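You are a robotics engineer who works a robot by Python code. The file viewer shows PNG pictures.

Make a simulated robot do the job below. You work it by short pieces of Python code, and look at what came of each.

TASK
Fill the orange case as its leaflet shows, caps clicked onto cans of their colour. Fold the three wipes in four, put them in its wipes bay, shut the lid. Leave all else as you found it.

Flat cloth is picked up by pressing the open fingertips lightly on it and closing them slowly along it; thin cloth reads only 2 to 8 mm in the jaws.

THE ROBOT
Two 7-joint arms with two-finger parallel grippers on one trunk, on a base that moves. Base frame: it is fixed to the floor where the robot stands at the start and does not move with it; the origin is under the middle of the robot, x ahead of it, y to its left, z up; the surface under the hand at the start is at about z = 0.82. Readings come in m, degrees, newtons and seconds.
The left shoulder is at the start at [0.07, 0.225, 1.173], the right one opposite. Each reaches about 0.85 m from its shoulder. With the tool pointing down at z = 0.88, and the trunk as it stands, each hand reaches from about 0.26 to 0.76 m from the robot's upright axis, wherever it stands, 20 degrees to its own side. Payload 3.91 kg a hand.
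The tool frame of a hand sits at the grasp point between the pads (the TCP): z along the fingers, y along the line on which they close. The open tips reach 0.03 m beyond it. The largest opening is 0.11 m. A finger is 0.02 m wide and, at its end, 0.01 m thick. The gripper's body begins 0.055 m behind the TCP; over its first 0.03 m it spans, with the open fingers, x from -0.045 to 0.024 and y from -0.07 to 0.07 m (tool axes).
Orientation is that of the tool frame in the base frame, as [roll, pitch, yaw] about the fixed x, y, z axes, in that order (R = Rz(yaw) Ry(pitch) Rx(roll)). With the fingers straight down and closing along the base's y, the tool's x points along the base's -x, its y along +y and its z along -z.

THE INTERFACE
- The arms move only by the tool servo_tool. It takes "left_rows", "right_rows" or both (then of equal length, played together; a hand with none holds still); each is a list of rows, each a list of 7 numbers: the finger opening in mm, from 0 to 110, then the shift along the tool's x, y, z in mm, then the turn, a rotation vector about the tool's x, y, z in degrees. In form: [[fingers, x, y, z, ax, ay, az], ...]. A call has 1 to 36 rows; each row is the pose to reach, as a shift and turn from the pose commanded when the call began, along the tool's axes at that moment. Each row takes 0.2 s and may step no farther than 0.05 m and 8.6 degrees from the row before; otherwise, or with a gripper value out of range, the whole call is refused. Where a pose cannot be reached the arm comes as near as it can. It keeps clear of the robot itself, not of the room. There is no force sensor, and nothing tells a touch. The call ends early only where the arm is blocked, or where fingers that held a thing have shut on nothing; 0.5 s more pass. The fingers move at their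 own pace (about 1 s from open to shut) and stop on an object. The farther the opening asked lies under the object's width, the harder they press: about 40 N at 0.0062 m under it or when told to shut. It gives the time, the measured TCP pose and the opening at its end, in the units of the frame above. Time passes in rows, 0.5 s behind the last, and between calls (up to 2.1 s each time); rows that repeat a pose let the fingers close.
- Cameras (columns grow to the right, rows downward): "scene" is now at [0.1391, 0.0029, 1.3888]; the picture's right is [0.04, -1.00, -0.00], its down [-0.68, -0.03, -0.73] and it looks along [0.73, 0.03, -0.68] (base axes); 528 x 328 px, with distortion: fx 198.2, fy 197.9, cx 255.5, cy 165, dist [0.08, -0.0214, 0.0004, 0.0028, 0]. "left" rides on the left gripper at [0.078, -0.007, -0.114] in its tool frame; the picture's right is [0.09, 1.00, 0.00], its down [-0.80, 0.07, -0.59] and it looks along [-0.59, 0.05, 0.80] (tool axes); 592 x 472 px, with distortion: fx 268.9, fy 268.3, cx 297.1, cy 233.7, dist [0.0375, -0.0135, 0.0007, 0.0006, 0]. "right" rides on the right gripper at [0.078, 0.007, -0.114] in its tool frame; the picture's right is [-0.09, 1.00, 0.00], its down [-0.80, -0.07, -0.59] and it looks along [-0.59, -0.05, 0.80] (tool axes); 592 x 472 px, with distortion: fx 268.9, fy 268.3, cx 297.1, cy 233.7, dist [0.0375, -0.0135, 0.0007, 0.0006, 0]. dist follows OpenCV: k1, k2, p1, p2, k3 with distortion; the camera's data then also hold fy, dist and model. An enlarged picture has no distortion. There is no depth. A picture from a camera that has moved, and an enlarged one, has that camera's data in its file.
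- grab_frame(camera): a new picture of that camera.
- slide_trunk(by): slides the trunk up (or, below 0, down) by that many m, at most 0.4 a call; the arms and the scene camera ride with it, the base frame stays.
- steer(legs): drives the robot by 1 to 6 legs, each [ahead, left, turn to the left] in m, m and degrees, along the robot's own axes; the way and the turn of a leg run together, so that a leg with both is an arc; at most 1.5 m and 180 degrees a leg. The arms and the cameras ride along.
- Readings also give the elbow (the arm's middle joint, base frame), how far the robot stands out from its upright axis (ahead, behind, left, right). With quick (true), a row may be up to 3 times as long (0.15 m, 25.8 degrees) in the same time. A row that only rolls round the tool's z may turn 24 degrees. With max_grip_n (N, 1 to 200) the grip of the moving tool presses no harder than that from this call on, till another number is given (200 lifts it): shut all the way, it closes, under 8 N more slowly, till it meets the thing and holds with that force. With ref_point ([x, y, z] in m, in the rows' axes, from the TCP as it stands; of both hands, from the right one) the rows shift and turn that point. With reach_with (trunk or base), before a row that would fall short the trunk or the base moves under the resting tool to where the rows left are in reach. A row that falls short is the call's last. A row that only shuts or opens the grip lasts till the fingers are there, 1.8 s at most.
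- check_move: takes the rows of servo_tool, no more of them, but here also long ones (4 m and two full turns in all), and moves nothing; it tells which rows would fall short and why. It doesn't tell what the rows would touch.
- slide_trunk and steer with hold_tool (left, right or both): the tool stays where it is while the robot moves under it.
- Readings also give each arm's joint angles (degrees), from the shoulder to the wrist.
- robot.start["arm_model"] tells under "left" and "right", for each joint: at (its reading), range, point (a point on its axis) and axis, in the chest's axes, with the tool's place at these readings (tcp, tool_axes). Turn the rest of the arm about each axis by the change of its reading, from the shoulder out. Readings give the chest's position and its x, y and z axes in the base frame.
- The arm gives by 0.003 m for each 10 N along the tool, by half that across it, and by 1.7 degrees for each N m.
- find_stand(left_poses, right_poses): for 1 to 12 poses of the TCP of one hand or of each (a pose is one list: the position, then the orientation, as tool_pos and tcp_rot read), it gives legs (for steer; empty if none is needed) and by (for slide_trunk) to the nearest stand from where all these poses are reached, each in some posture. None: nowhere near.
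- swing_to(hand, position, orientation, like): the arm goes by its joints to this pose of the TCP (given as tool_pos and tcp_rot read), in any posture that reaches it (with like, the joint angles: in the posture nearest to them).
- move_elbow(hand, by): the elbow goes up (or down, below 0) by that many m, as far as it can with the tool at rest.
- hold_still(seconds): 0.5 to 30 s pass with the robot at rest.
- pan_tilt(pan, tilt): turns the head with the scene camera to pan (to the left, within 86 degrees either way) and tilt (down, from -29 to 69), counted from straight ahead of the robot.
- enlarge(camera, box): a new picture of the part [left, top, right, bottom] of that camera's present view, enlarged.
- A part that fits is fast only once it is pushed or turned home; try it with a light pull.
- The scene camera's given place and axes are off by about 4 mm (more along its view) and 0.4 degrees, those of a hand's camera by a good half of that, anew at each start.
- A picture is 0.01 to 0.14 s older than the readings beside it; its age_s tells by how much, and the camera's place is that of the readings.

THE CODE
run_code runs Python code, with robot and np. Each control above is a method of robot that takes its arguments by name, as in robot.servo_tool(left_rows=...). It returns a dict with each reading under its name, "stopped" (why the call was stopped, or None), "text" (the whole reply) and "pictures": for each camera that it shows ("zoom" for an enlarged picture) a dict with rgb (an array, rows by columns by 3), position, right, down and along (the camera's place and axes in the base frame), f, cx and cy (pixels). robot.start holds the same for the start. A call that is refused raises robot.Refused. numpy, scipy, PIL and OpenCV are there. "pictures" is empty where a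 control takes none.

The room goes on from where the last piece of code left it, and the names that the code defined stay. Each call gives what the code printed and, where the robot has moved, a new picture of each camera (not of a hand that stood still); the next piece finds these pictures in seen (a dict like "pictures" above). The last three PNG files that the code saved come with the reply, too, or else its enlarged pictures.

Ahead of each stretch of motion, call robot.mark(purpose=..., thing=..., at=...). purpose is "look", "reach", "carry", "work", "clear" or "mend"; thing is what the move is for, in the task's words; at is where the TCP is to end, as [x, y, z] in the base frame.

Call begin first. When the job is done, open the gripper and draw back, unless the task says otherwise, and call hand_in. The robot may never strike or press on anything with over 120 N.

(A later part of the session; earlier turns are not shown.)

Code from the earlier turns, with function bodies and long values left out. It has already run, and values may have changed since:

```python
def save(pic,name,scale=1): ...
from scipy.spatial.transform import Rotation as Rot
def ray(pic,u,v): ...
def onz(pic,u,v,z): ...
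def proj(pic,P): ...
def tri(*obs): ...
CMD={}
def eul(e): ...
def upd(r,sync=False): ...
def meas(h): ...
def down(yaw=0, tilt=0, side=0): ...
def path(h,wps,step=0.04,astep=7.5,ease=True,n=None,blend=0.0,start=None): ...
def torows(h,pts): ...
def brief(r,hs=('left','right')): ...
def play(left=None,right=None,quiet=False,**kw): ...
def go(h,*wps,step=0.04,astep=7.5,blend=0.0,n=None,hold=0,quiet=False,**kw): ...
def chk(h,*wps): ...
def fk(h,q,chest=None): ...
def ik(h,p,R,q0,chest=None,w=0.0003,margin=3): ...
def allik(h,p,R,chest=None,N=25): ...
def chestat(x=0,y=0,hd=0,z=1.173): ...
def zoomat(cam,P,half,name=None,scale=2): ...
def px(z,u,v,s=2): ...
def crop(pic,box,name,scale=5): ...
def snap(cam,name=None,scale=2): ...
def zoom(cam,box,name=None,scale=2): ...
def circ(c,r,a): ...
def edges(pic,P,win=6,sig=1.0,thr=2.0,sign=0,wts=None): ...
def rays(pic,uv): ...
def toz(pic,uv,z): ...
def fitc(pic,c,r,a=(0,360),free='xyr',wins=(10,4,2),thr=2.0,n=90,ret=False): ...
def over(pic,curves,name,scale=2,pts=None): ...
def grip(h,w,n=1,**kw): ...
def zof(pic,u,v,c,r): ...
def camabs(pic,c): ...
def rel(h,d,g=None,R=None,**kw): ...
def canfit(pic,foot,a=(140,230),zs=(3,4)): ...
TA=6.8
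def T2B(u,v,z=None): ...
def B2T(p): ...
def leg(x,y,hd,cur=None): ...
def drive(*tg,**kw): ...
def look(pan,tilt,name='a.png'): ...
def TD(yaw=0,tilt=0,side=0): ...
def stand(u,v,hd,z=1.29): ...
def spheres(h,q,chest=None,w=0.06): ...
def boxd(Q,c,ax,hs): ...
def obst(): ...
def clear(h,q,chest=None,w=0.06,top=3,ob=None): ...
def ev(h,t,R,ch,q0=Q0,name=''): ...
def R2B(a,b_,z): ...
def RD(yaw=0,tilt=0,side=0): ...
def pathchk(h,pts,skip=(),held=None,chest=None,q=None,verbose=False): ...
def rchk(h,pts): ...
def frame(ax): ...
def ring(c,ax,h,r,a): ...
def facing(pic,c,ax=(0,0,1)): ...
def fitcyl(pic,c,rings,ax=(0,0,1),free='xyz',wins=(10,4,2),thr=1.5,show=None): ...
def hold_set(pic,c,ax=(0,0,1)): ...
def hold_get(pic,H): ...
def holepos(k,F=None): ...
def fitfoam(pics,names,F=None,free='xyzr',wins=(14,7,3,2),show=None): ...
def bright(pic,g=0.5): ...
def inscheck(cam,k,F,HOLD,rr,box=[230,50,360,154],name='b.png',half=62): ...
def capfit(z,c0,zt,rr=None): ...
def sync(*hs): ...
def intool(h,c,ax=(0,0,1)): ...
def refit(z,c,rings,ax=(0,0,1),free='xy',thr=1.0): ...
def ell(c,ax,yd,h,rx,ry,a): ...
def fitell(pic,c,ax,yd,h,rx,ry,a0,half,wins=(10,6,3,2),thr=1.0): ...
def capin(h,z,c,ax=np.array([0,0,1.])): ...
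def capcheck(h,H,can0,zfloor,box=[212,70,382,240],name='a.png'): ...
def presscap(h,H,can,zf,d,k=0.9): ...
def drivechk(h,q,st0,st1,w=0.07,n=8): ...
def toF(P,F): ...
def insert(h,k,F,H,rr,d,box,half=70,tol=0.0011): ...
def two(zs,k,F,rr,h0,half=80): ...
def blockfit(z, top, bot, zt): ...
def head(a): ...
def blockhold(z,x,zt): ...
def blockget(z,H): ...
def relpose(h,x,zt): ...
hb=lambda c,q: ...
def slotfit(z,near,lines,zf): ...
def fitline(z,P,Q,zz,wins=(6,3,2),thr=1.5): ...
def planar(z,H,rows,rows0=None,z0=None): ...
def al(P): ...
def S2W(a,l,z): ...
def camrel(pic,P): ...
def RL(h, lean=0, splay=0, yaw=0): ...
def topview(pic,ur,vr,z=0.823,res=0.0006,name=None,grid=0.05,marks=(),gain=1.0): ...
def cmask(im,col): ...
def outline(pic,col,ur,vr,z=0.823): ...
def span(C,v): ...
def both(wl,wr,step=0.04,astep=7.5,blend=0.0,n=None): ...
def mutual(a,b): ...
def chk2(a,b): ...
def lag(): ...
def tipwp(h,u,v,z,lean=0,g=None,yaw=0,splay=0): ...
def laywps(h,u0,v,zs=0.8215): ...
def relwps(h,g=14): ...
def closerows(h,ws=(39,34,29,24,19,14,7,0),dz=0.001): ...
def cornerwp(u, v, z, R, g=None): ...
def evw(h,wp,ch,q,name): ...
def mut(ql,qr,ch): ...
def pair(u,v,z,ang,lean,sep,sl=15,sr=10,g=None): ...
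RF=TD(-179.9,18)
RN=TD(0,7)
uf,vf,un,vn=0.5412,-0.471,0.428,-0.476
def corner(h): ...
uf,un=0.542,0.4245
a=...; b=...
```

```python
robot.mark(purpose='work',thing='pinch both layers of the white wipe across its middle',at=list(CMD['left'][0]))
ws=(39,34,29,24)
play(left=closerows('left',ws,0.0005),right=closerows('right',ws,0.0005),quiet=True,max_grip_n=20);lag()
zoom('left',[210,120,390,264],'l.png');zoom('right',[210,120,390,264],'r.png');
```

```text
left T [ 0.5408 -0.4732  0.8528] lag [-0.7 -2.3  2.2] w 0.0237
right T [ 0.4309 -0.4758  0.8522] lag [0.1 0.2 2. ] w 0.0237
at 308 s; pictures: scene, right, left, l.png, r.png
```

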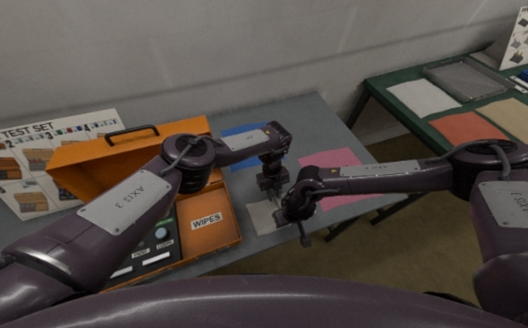

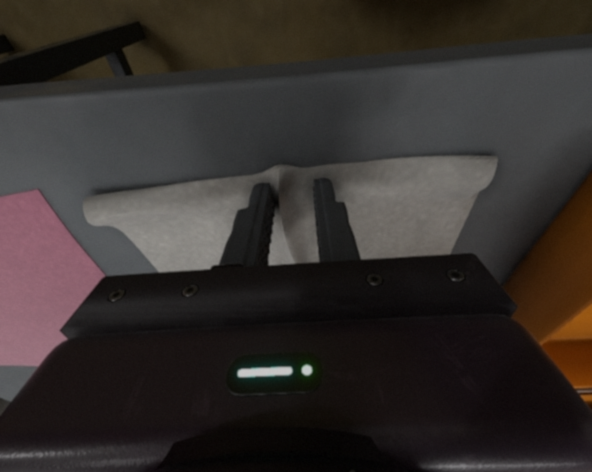

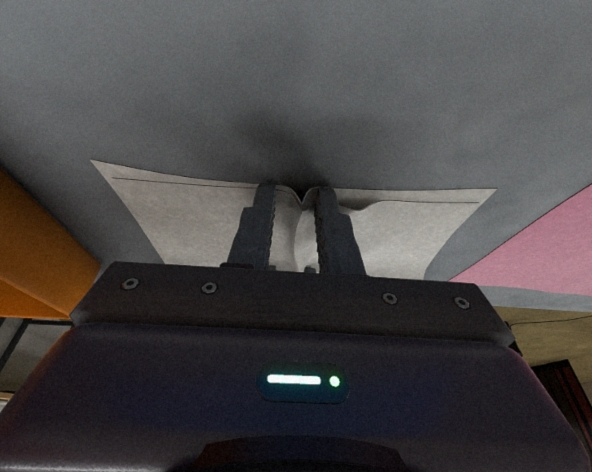

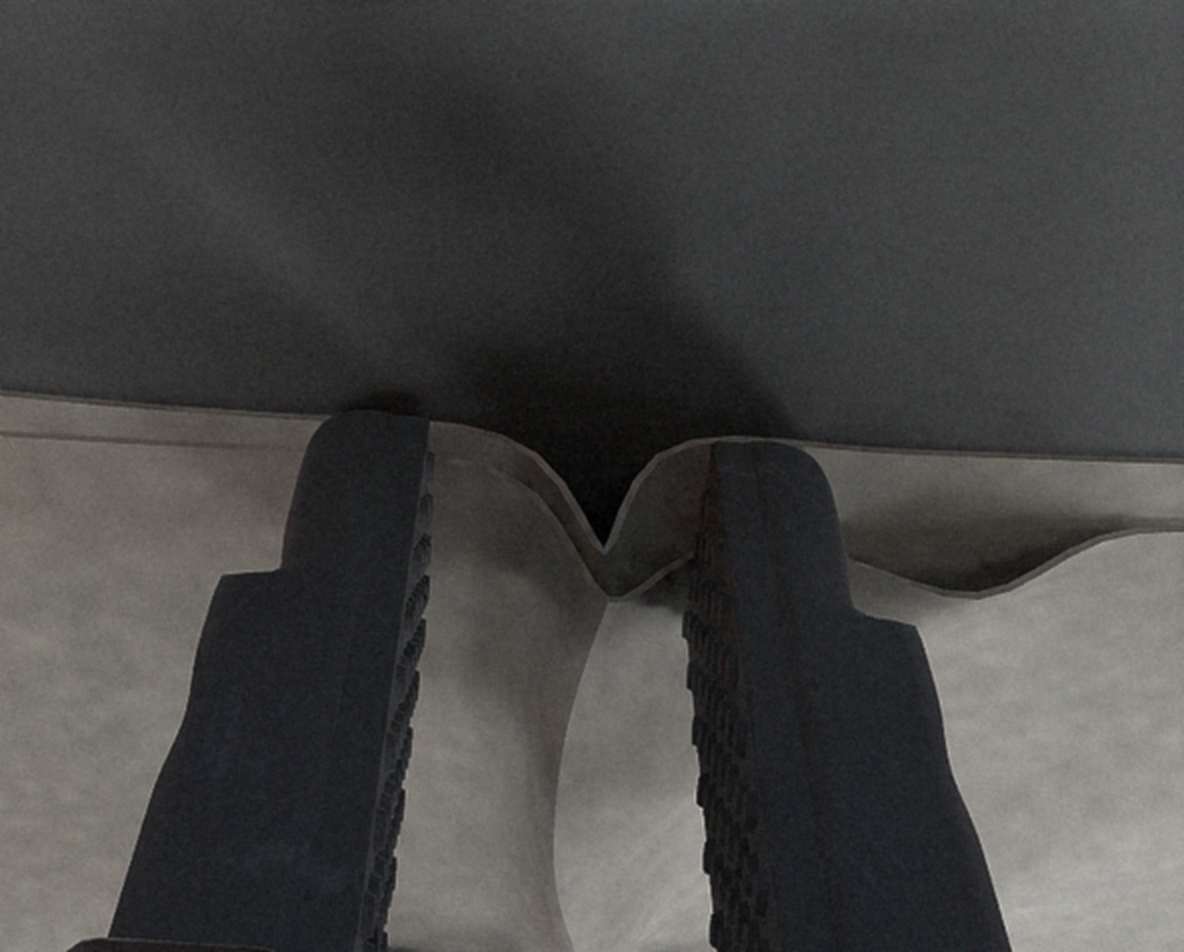

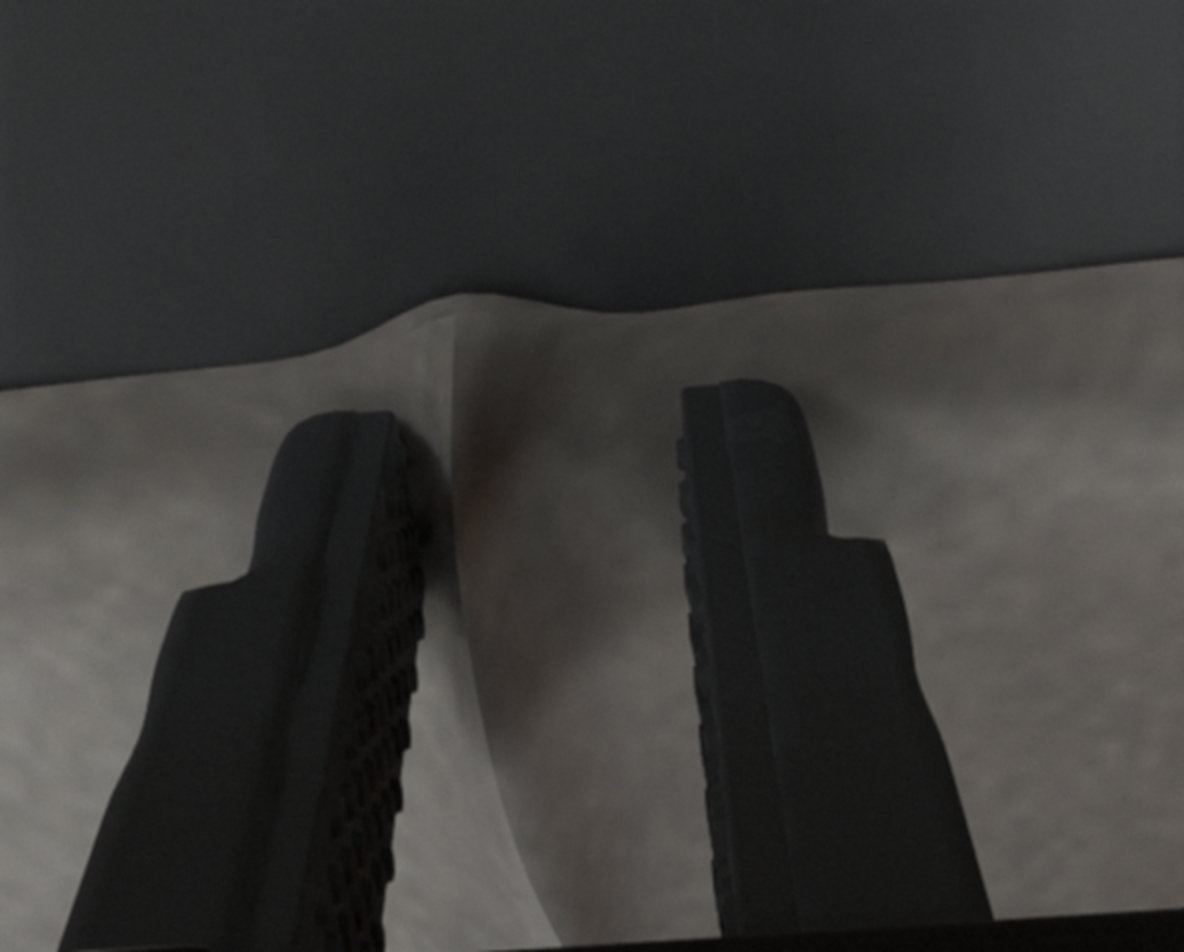

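```python
ws=(19,14,7,0)
play(left=closerows('left',ws,0.0003),right=closerows('right',ws,0.0003),quiet=True,max_grip_n=20);lag()
zoom('left',[210,120,390,264],'l.png');zoom('right',[210,120,390,264],'r.png');
```

```text
left T [ 0.541  -0.4733  0.8526] lag [-0.5 -2.4  2.3] w 0.003
right T [ 0.4319 -0.4759  0.8523] lag [1.1 0.2 2.4] w 0.0021
at 311 s; pictures: scene, right, left, l.png, r.png
```

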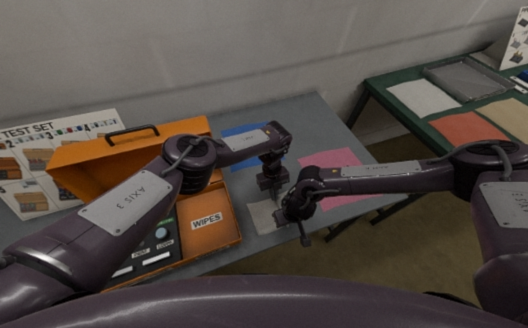

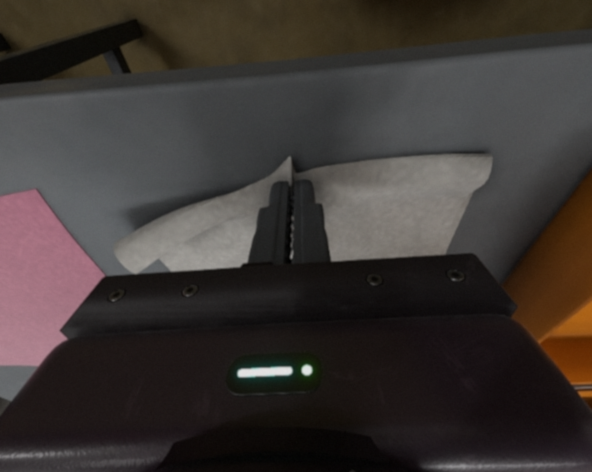

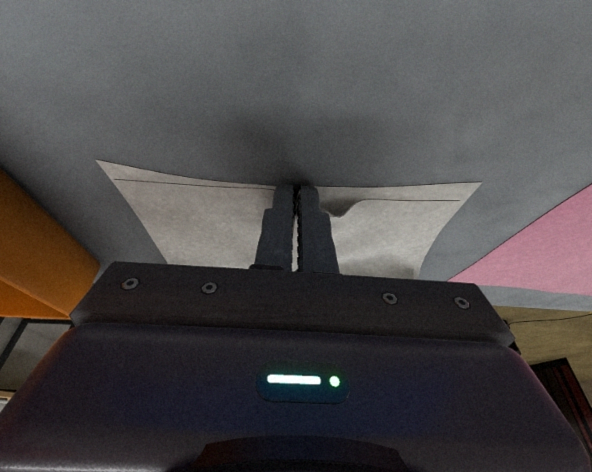

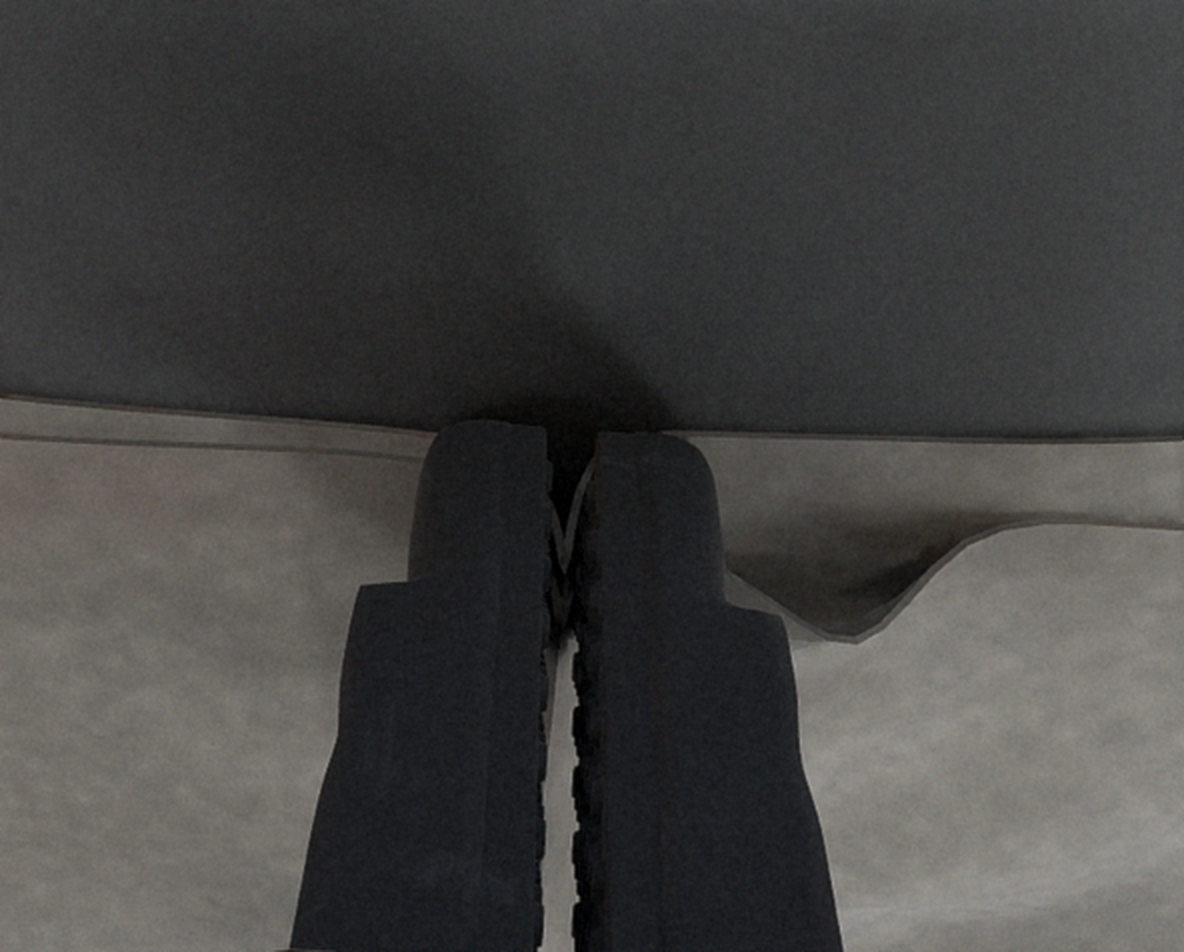

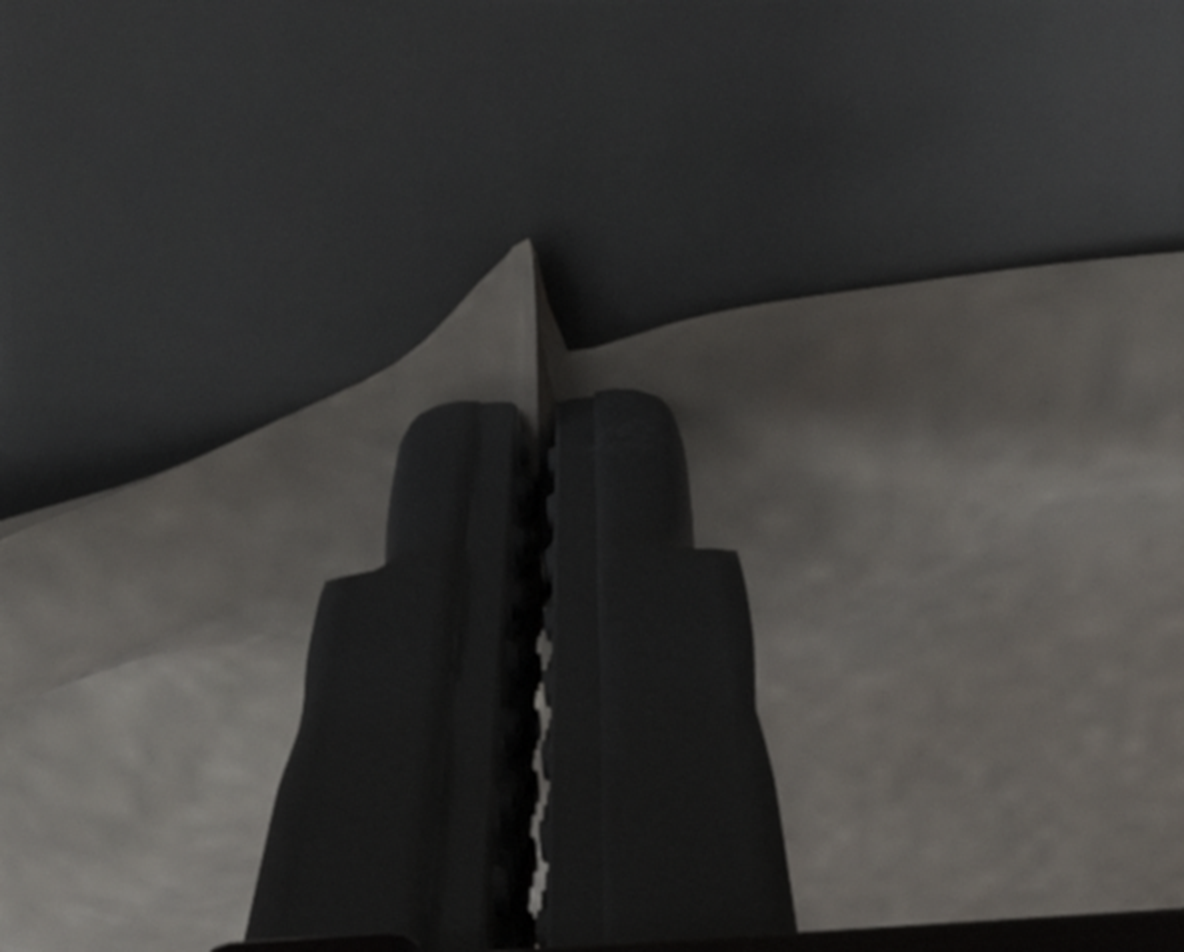

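```python
robot.mark(purpose='work',thing='fold the white wipe in four',at=list(CMD['left'][0]+np.array([0,0,0.13])))
pl,pr_=CMD['left'][0],CMD['right'][0];ez=np.array([0,0,1.])
a,b=both([(pl+ez*0.055,None,0)],[(pr_+ez*0.055,None,0)],step=0.015)
play(left=a,right=b,quiet=True);lag()
zoom('scene',[230,150,350,250],'s.png');
```

```text
left T [ 0.5401 -0.4717  0.9049] lag [-1.6 -0.9 -0.4] w 0.003
right T [ 0.4308 -0.4771  0.9049] lag [ 0.2 -1.1  0. ] w 0.0021
at 312 s; pictures: scene, right, left, s.png
```

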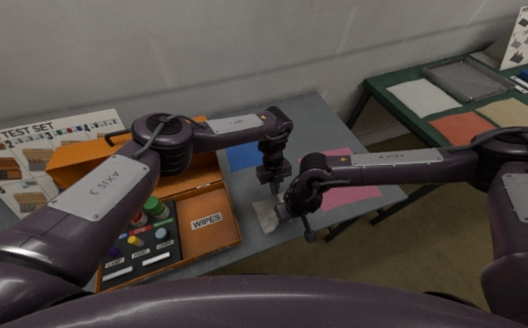

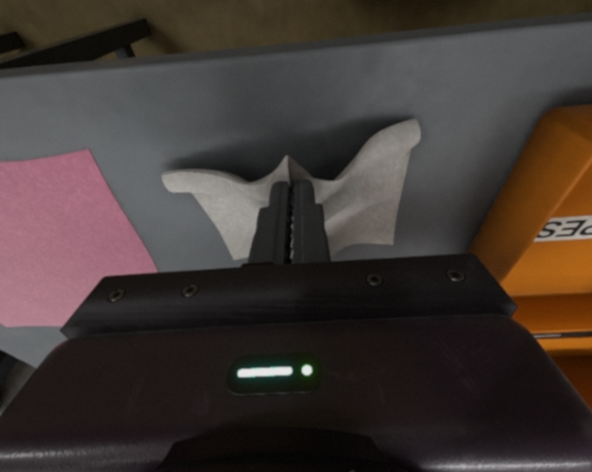

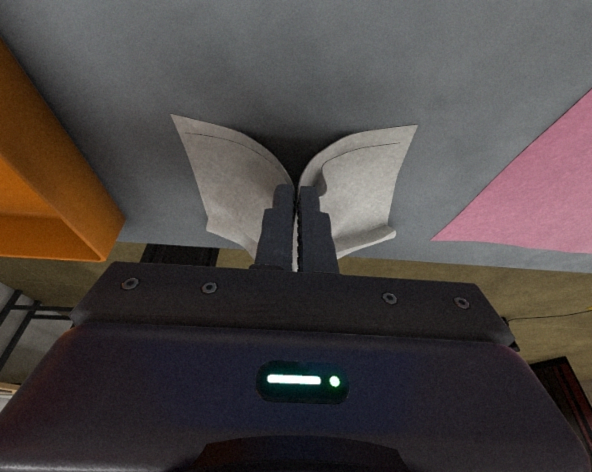

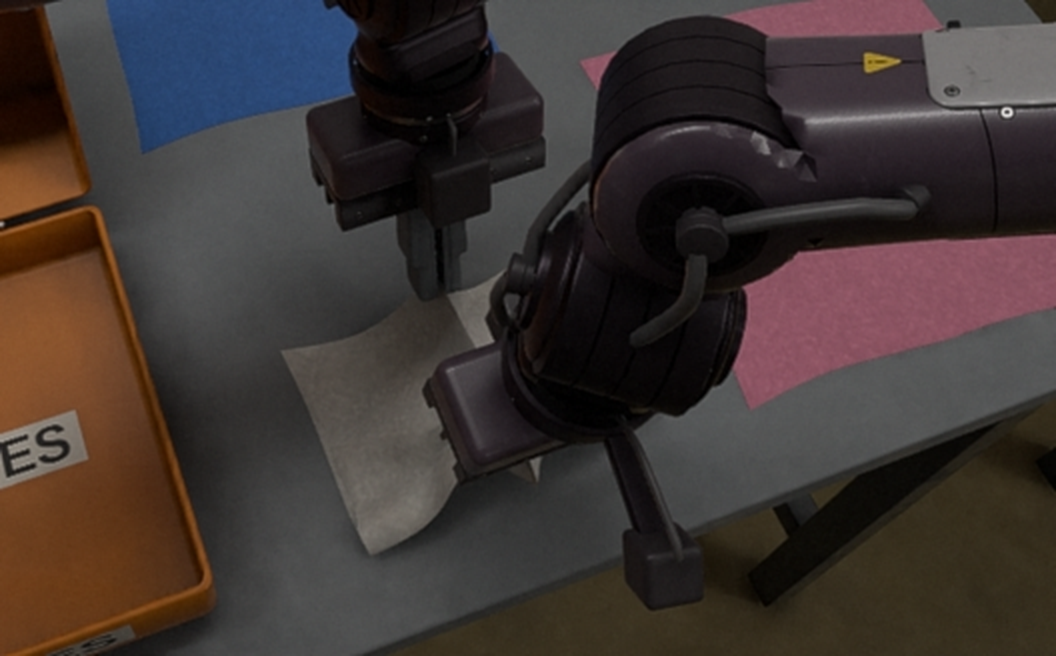

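```python
def Qp(ang,lean): return Rot.from_euler('z',TA+ang,degrees=True)*Rot.from_euler('y',-lean,degrees=True)
def tipof(h): p,R=CMD[h];return p+R.apply([0,0,0.03])
def pairset(ang,lean=0):
    global PAIR
    c=(tipof('left')+tipof('right'))/2;Q=Qp(ang,lean)
    PAIR=dict(rel={h:(Q.inv().apply(CMD[h][0]-c),Q.inv()*CMD[h][1]) for h in('left','right')},now=np.array([*B2T(c),ang,lean]))
    print('pair',np.round(PAIR['now'],4),{h:np.round(Q.inv().apply(tipof(h)-c),4) for h in('left','right')})
def pairpose(x,g=0):
    Q=Qp(x[3],x[4]);c=T2B(*x[:3])
    return [(c+Q.apply(PAIR['rel'][h][0]),Q*PAIR['rel'][h][1],g) for h in('left','right')]
def pairpath(wps,step=0.03,astep=6.5,blend=0.8,g=0):
    X=np.array([PAIR['now']]+[list(w) for w in wps],float)
    L=[max(np.linalg.norm(X[i+1,:3]-X[i,:3])/step,np.linalg.norm(X[i+1,3:]-X[i,3:])/astep,1e-3) for i in range(len(X)-1)]
    T=np.concatenate([[0],np.cumsum(L)]);tot=T[-1];n=int(np.ceil(tot+1))
    w=np.ones(n);w[0]=w[-1]=0.5;s=np.cumsum(w)/w.sum()*tot
    f=lambda t:np.array([np.interp(t,T,X[:,k]) for k in range(5)])
    A=[];B=[]
    for t in s:
        t=min(t,tot);bl=min(blend,t,tot-t);x=np.mean([f(t+d) for d in np.linspace(-bl,bl,9)],0)
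        l,r=pairpose(x,g);A.append(l);B.append(r)
    return A,B,X[-1]
def pairplay(A,B,x,**kw):
    r=play(left=A,right=B,quiet=True,**kw);PAIR['now']=x;lag();return r
pairset(-90)
Zs=zoom('scene',[130,150,290,265],None)
topview(Zs,(0.39,0.70),(-0.34,-0.06),z=0.8655,name='s_t.png',res=0.0004,gain=1.3);
x0=PAIR['now']
A,B,xe=pairpath([(x0[0],x0[1],0.945,-90,0),(x0[0]+0.01,x0[1]+0.06,0.99,-62,0),(0.56,-0.26,0.995,-12,8),(0.615,-0.203,0.985,0,14)],step=0.028)
chk2(A,B)
```

```text
pair [  0.4835  -0.4735   0.876  -90.       0.    ] {'left': array([-0.0025,  0.049 ,  0.0008]), 'right': array([ 0.0025, -0.049 , -0.0008])}
n 19 short 0.0 q_end [ 70.  82. -87. 127. -55. -15.  56.] [(0.021, 'lidtop', 'cam', 7), (0.022, 'lidR', 'cam', 7), (0.056, 'greencan', 'finger', 18), (0.064, 'handle', 'body', 18), (0.112, 'lidback', 'cam', 6)]
n 19 short 0.0 q_end [  93.   -8. -107.   79.  -61.   -4.   67.] [(0.028, 'lidtop', 'body', 18), (0.039, 'lidR', 'body', 18), (0.093, 'handle', 'body', 18), (0.119, 'lidback', 'body', 18), (0.15, 'greencan', 'finger', 18)]
mutual (0.047, 'body', 'body', 0)
every row is in reach
at 312 s; pictures: scene, s_t.png
```

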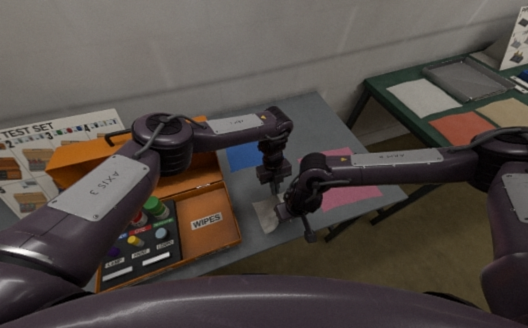

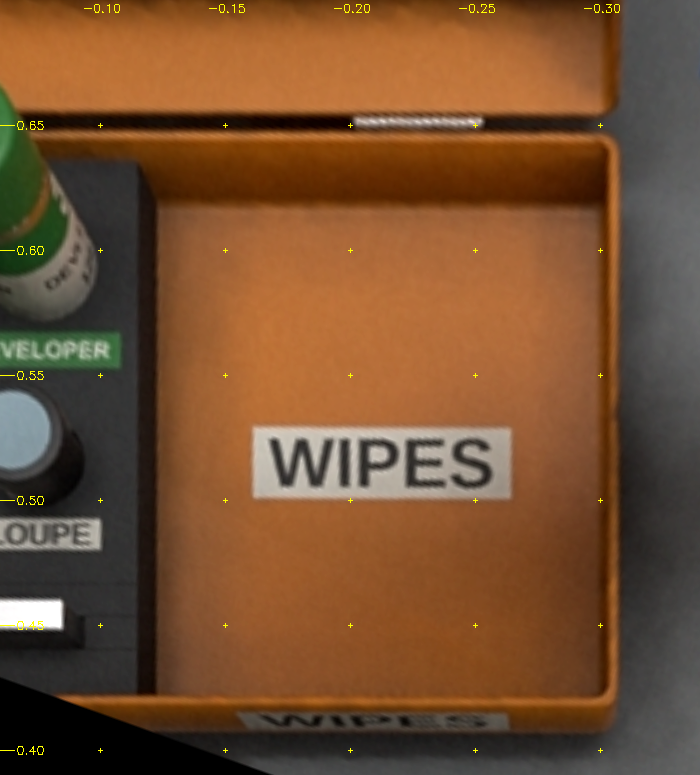

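```python
A,B,xe=pairpath([(x0[0]-0.005,x0[1],0.945,-88,0),(0.465,x0[1]+0.045,0.992,-55,2),(0.52,-0.27,0.998,-10,8),(0.585,-0.208,0.99,0,14),(0.612,-0.203,0.955,0,15)],step=0.028)
chk2(A,B)
robot.mark(purpose='carry',thing='folded white wipe to the wipes bay',at=list(T2B(0.49,-0.155,0.865)))
pairplay(A,B,xe)
zoom('scene',[130,120,290,235],'s.png');
```

```text
n 21 short 0.0 q_end [ 65.  81. -89. 125. -48. -19.  52.] [(0.041, 'lidtop', 'body', 20), (0.044, 'greencan', 'finger', 20), (0.058, 'lidR', 'cam', 6), (0.07, 'handle', 'body', 20), (0.087, 'redcan', 'cam', 20)]
n 21 short 0.0 q_end [  90.   -8. -109.   78.  -59.   -8.   66.] [(0.036, 'lidtop', 'body', 20), (0.039, 'lidR', 'body', 20), (0.096, 'handle', 'body', 20), (0.119, 'lidback', 'body', 20), (0.146, 'greencan', 'finger', 20)]
mutual (0.047, 'body', 'body', 0)
every row is in reach
left T [ 0.601  -0.1424  0.9824] lag [-1.3  2.2 -0.3] w 0.003
right T [ 0.6063 -0.2526  0.9838] lag [-1.   3.   0.2] w 0.0021
at 317 s; pictures: scene, right, left, s.png
```

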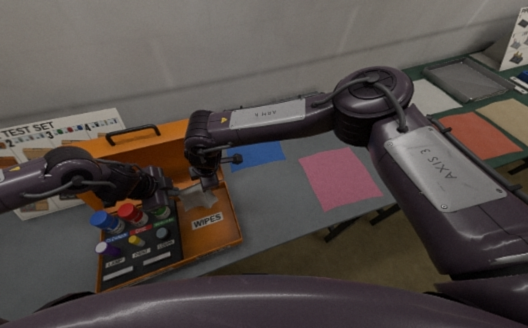

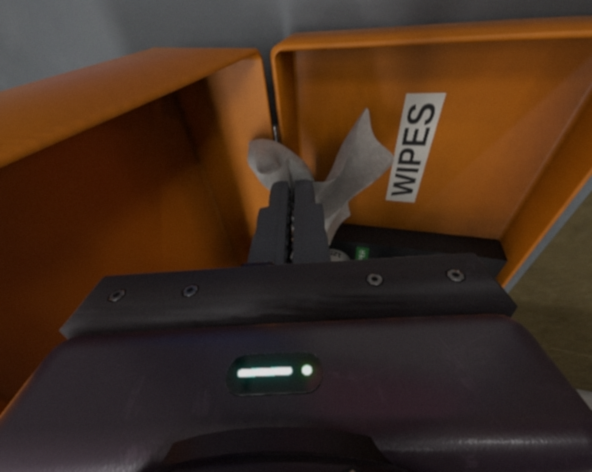

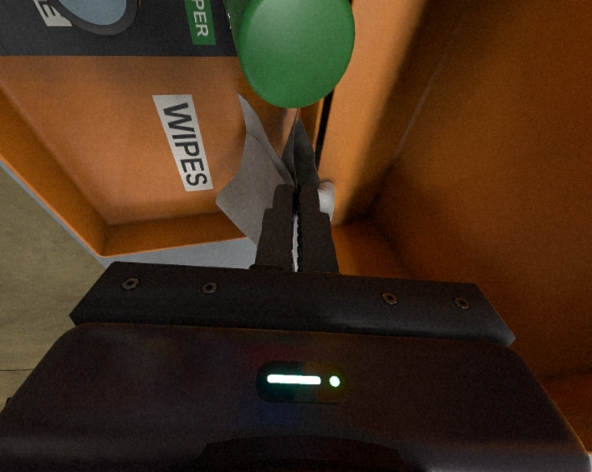

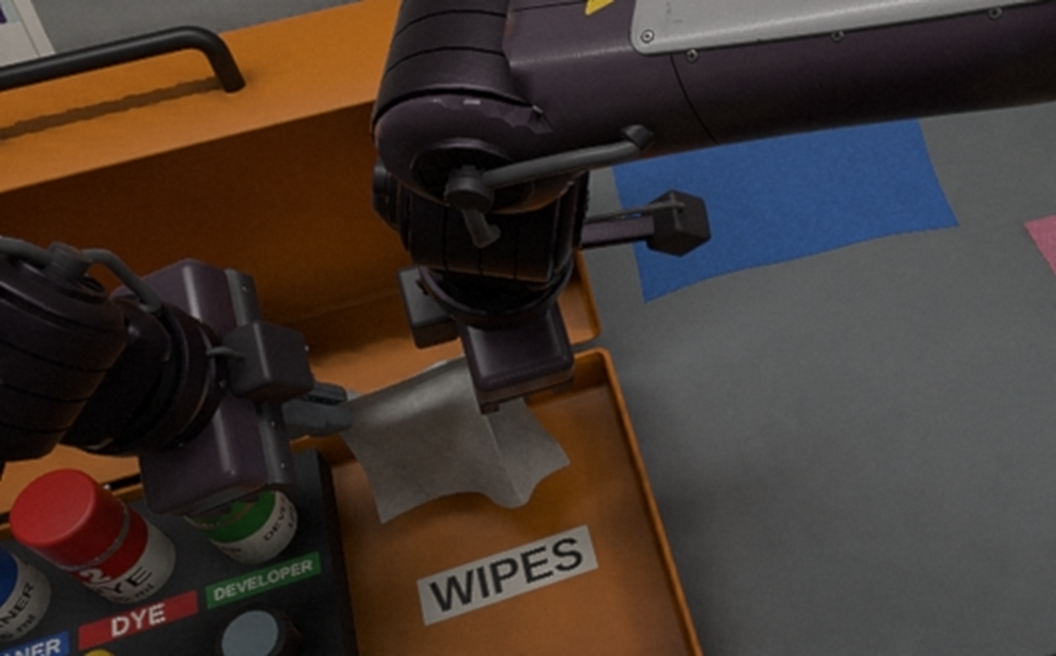

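```python
zs=zoom('scene',[170,160,230,205],'s.png')
zl=zoom('left',[190,70,370,250],'l.png')
zr=zoom('right',[230,90,410,260],'r.png')
```

```text
at 317 s; pictures: s.png, l.png, r.png
```

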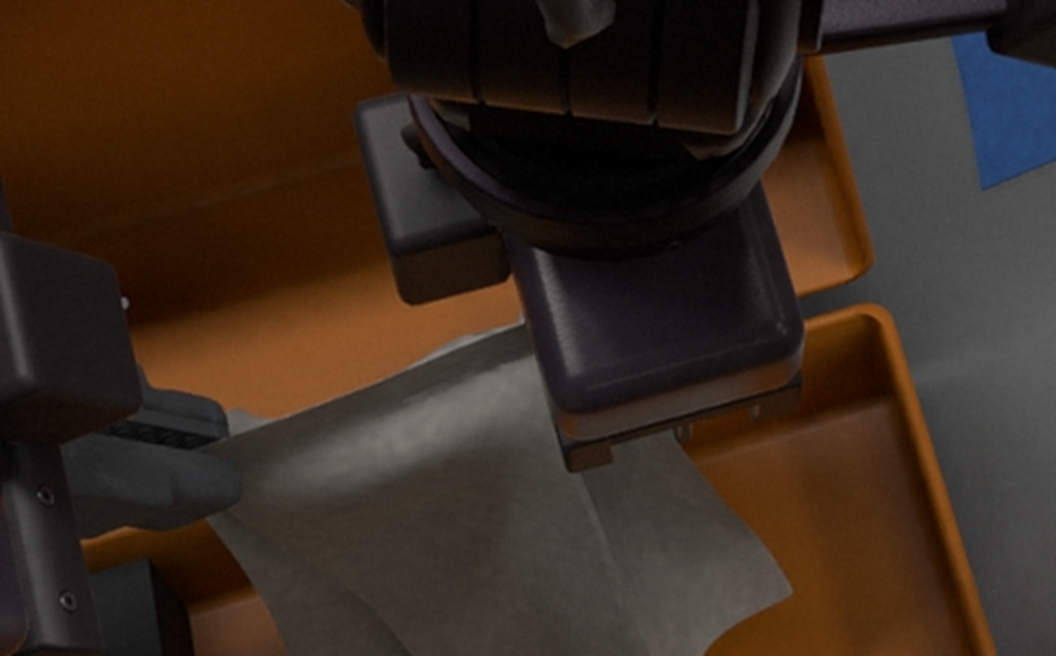

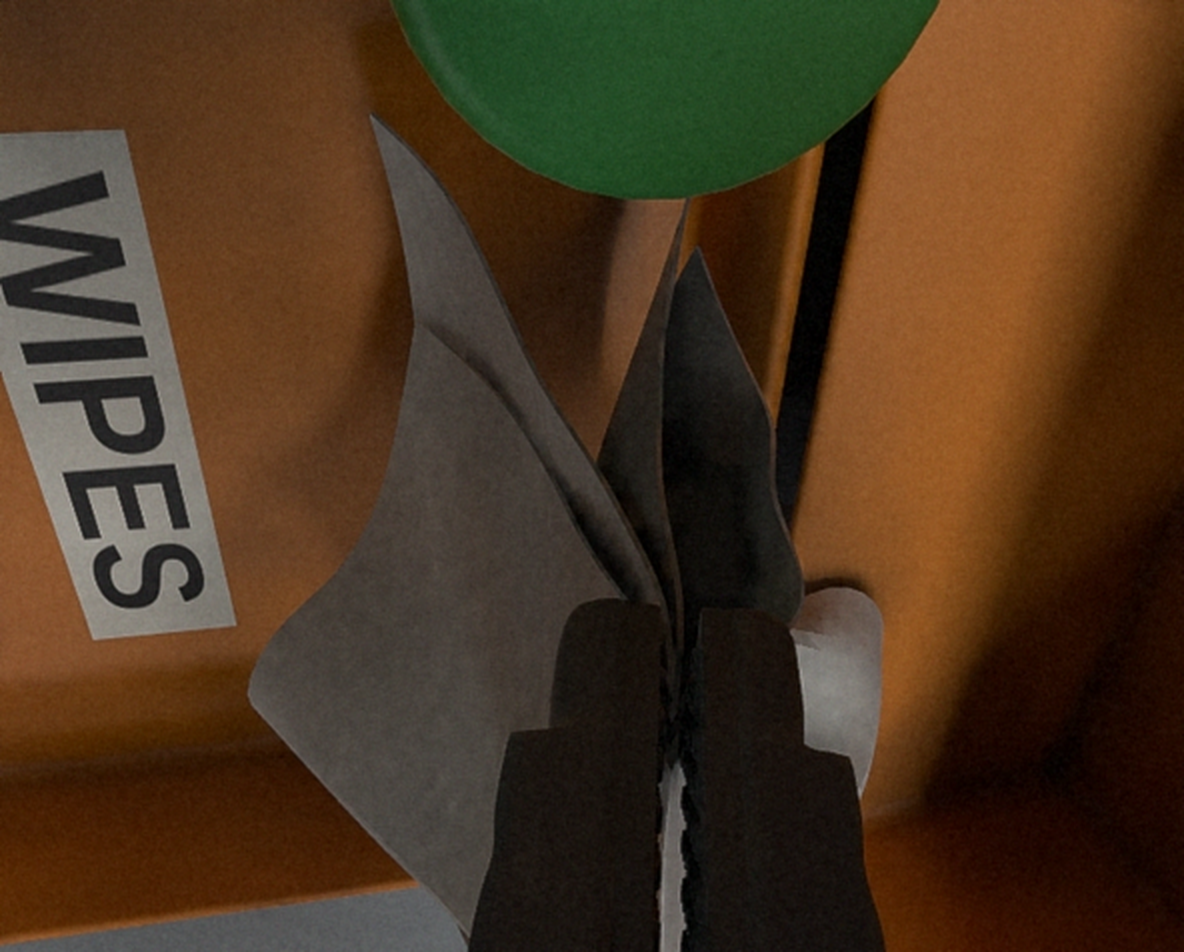

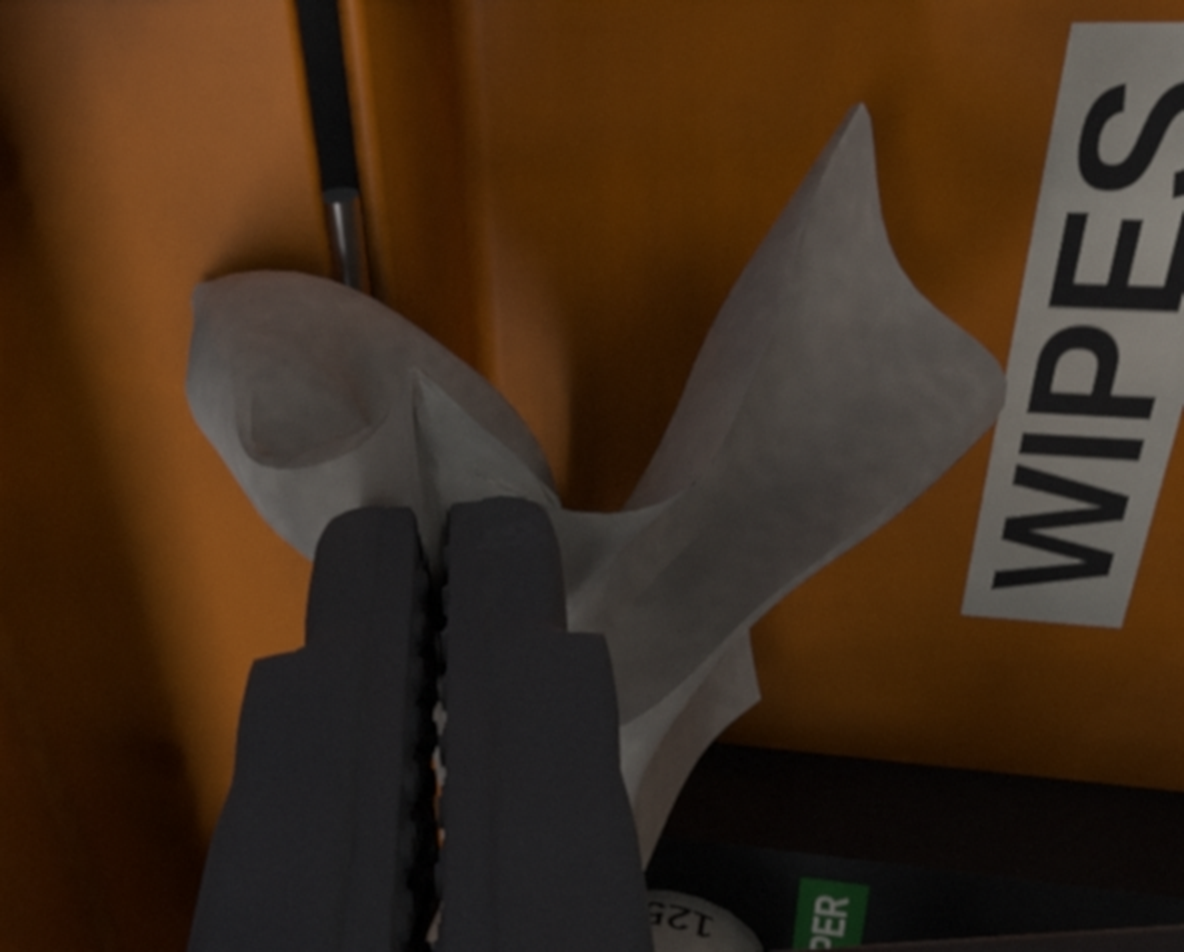

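```python
Zs2=zoom('scene',[130,120,290,235],None)
for nm,obs in [('near BL',[px(zl,371,114),px(zr,760,698),px(Zs2,381,521)]),('wave',[px(zl,249,693),px(zr,1005,390),px(Zs2,516,506)]),('near BR',[px(zr,862,102),px(zs,793,593)]),('far BR',[px(zr,200,285),px(zl,850,588)])]:
    P,e=tri(*obs);print(nm,np.round(B2T(P),3),e)
print([np.round(B2T(tipof(h)),3) for h in('left','right')])
```

```text
near BL [ 0.587 -0.143  0.844] [1.7, 1.9, 3.0]
wave [ 0.554 -0.229  0.876] [2.4, 1.8, 3.6]
near BR [ 0.579 -0.263  0.853] [1.2, 1.2]
far BR [ 0.679 -0.237  0.863] [3.7, 3.7]
[array([ 0.609, -0.154,  0.955]), array([ 0.615, -0.252,  0.955])]
at 317 s; pictures: 509_zoom.png
```

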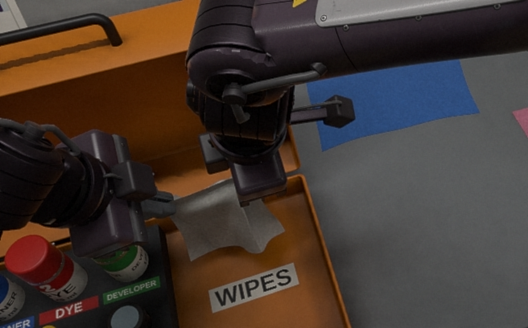

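```python
A,B,xe=pairpath([(0.63,-0.203,0.94,0,19),(0.622,-0.203,0.927,0,20),(0.58,-0.203,0.92,0,22),(0.545,-0.203,0.899,0,24)],step=0.016,blend=0.6)
chk2(A,B)
pairplay(A,B,xe)
zoom('scene',[150,160,270,250],'s.png');
zl=zoom('left',[190,50,420,260],'l.png')
zr=zoom('right',[170,60,410,260],'r.png')
```

```text
n 9 short 0.0 q_end [  61.   82. -112.  132.  -13.  -39.   31.] [(0.036, 'greencan', 'finger', 3), (0.039, 'lidtop', 'body', 0), (0.048, 'loupe', 'finger', 8), (0.057, 'redcan', 'cam', 3), (0.067, 'handle', 'body', 1)]
n 9 short 0.0 q_end [  85.   -4. -118.   96.  -50.  -29.   74.] [(0.031, 'lidR', 'body', 1), (0.034, 'lidtop', 'body', 1), (0.093, 'handle', 'body', 1), (0.11, 'lidback', 'body', 1), (0.141, 'greencan', 'body', 3)]
mutual (0.047, 'body', 'body', 0)
every row is in reach
left T [ 0.5303 -0.1428  0.925 ] lag [-0.7  1.8  0.2] w 0.003
right T [ 0.5351 -0.253   0.9271] lag [-0.7  2.6  0.6] w 0.0021
at 320 s; pictures: scene, right, left, s.png, l.png, r.png
```

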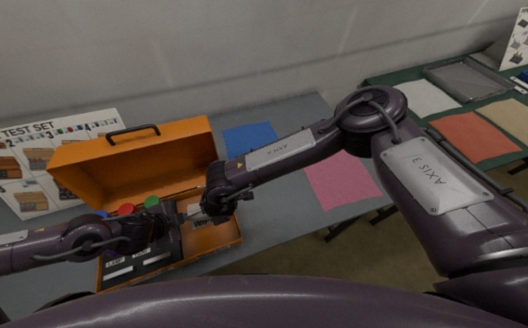

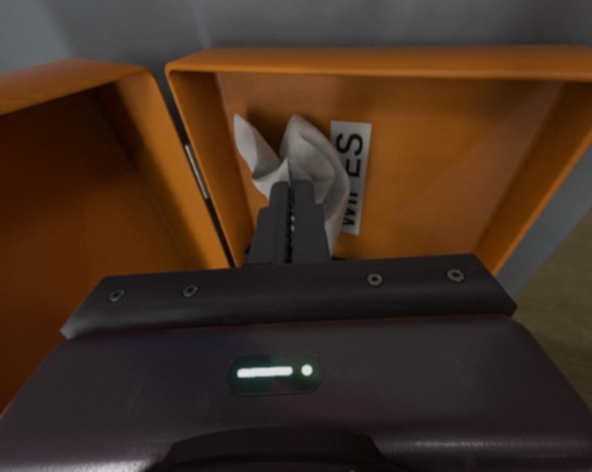

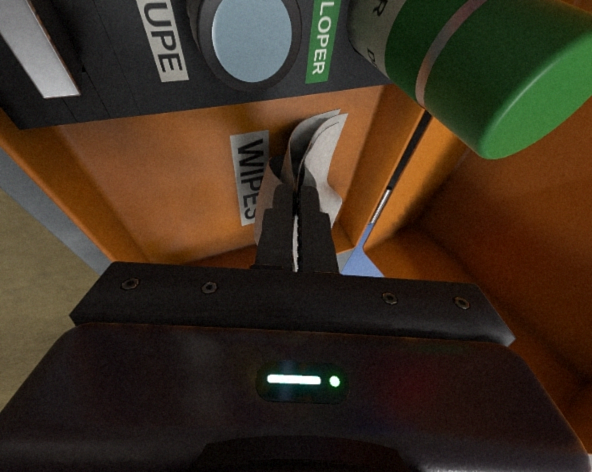

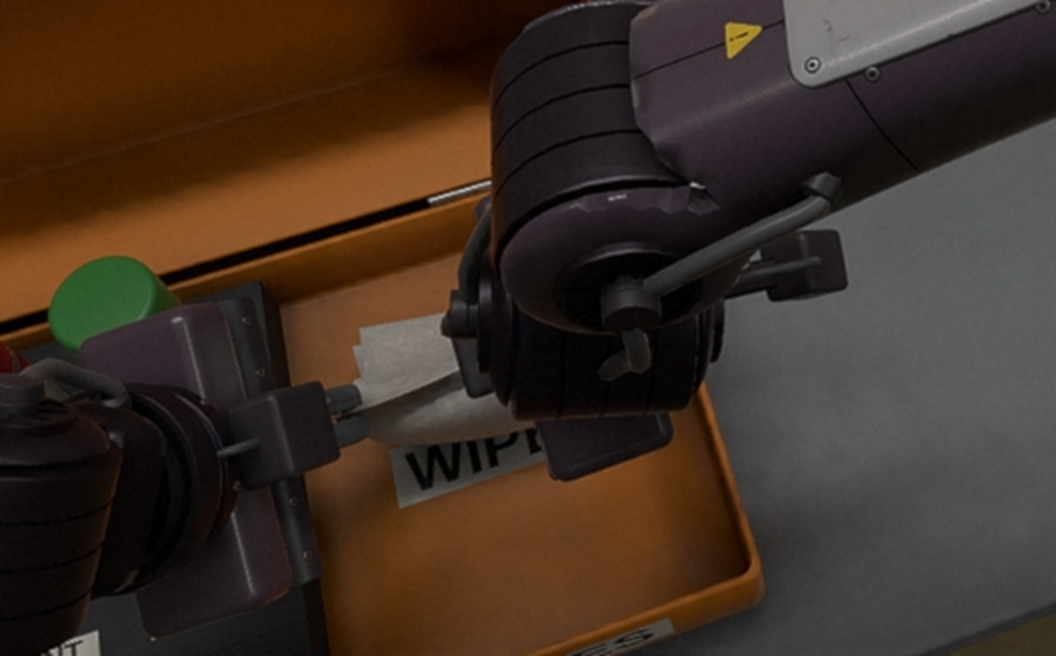

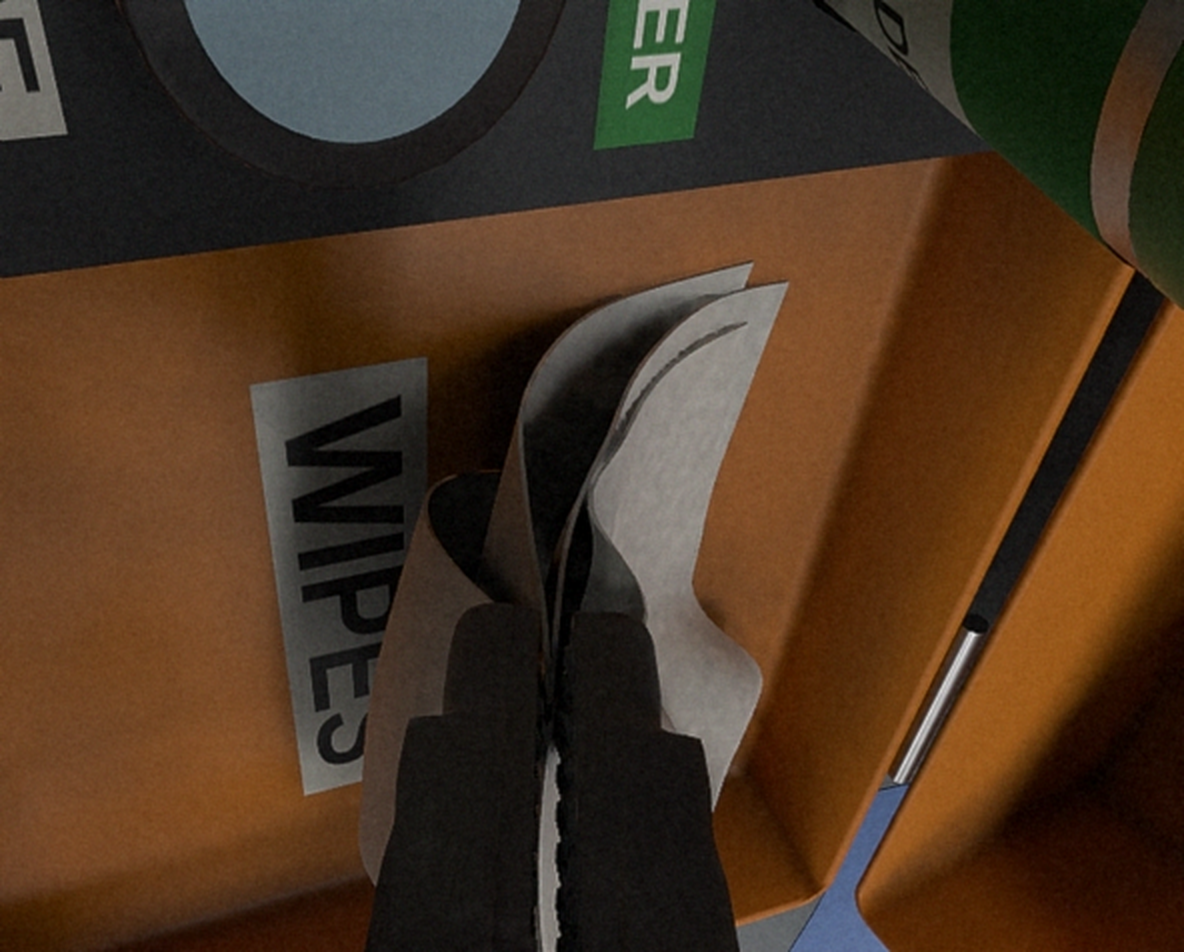

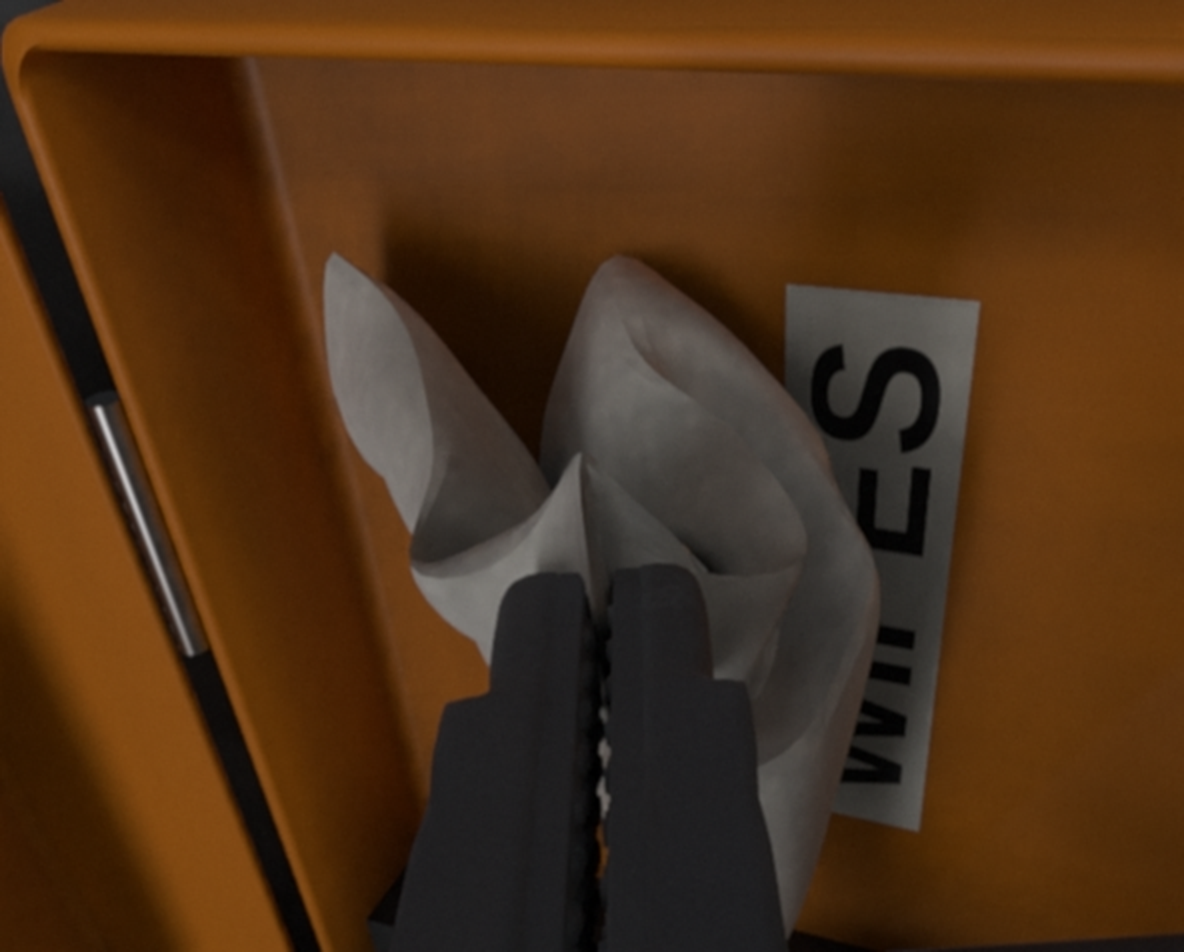

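```python
A,B,xe=pairpath([(0.51,-0.203,0.878,0,26),(0.488,-0.203,0.85,0,28),(0.483,-0.203,0.838,0,28)],step=0.016,blend=0.6)
chk2(A,B)
pairplay(A,B,xe)
zoom('scene',[150,160,270,250],'s.png');
zl=zoom('left',[200,50,480,270],'l.png')
zr=zoom('right',[120,60,400,270],'r.png')
```

```text
n 7 short 0.0 q_end [  44.   72. -122.  127.   28.  -44.    5.] [(0.033, 'blockR', 'cam', 6), (0.046, 'loupe', 'finger', 1), (0.055, 'greencan', 'body', 0), (0.059, 'blockL', 'cam', 6), (0.064, 'paint', 'cam', 1)]
n 7 short 0.0 q_end [  78.   -7. -128.   99.  -42.  -44.   76.] [(0.114, 'lidR', 'body', 0), (0.144, 'greencan', 'body', 0), (0.144, 'lidtop', 'body', 0), (0.144, 'loupe', 'body', 6), (0.151, 'blockR', 'body', 6)]
mutual (0.047, 'body', 'body', 0)
every row is in reach
left T [ 0.4666 -0.1431  0.8635] lag [-0.5  1.6  0.7] w 0.003
right T [ 0.4713 -0.2535  0.8653] lag [-0.6  2.1  0.6] w 0.0021
at 321 s; pictures: scene, right, left, s.png, l.png, r.png
```

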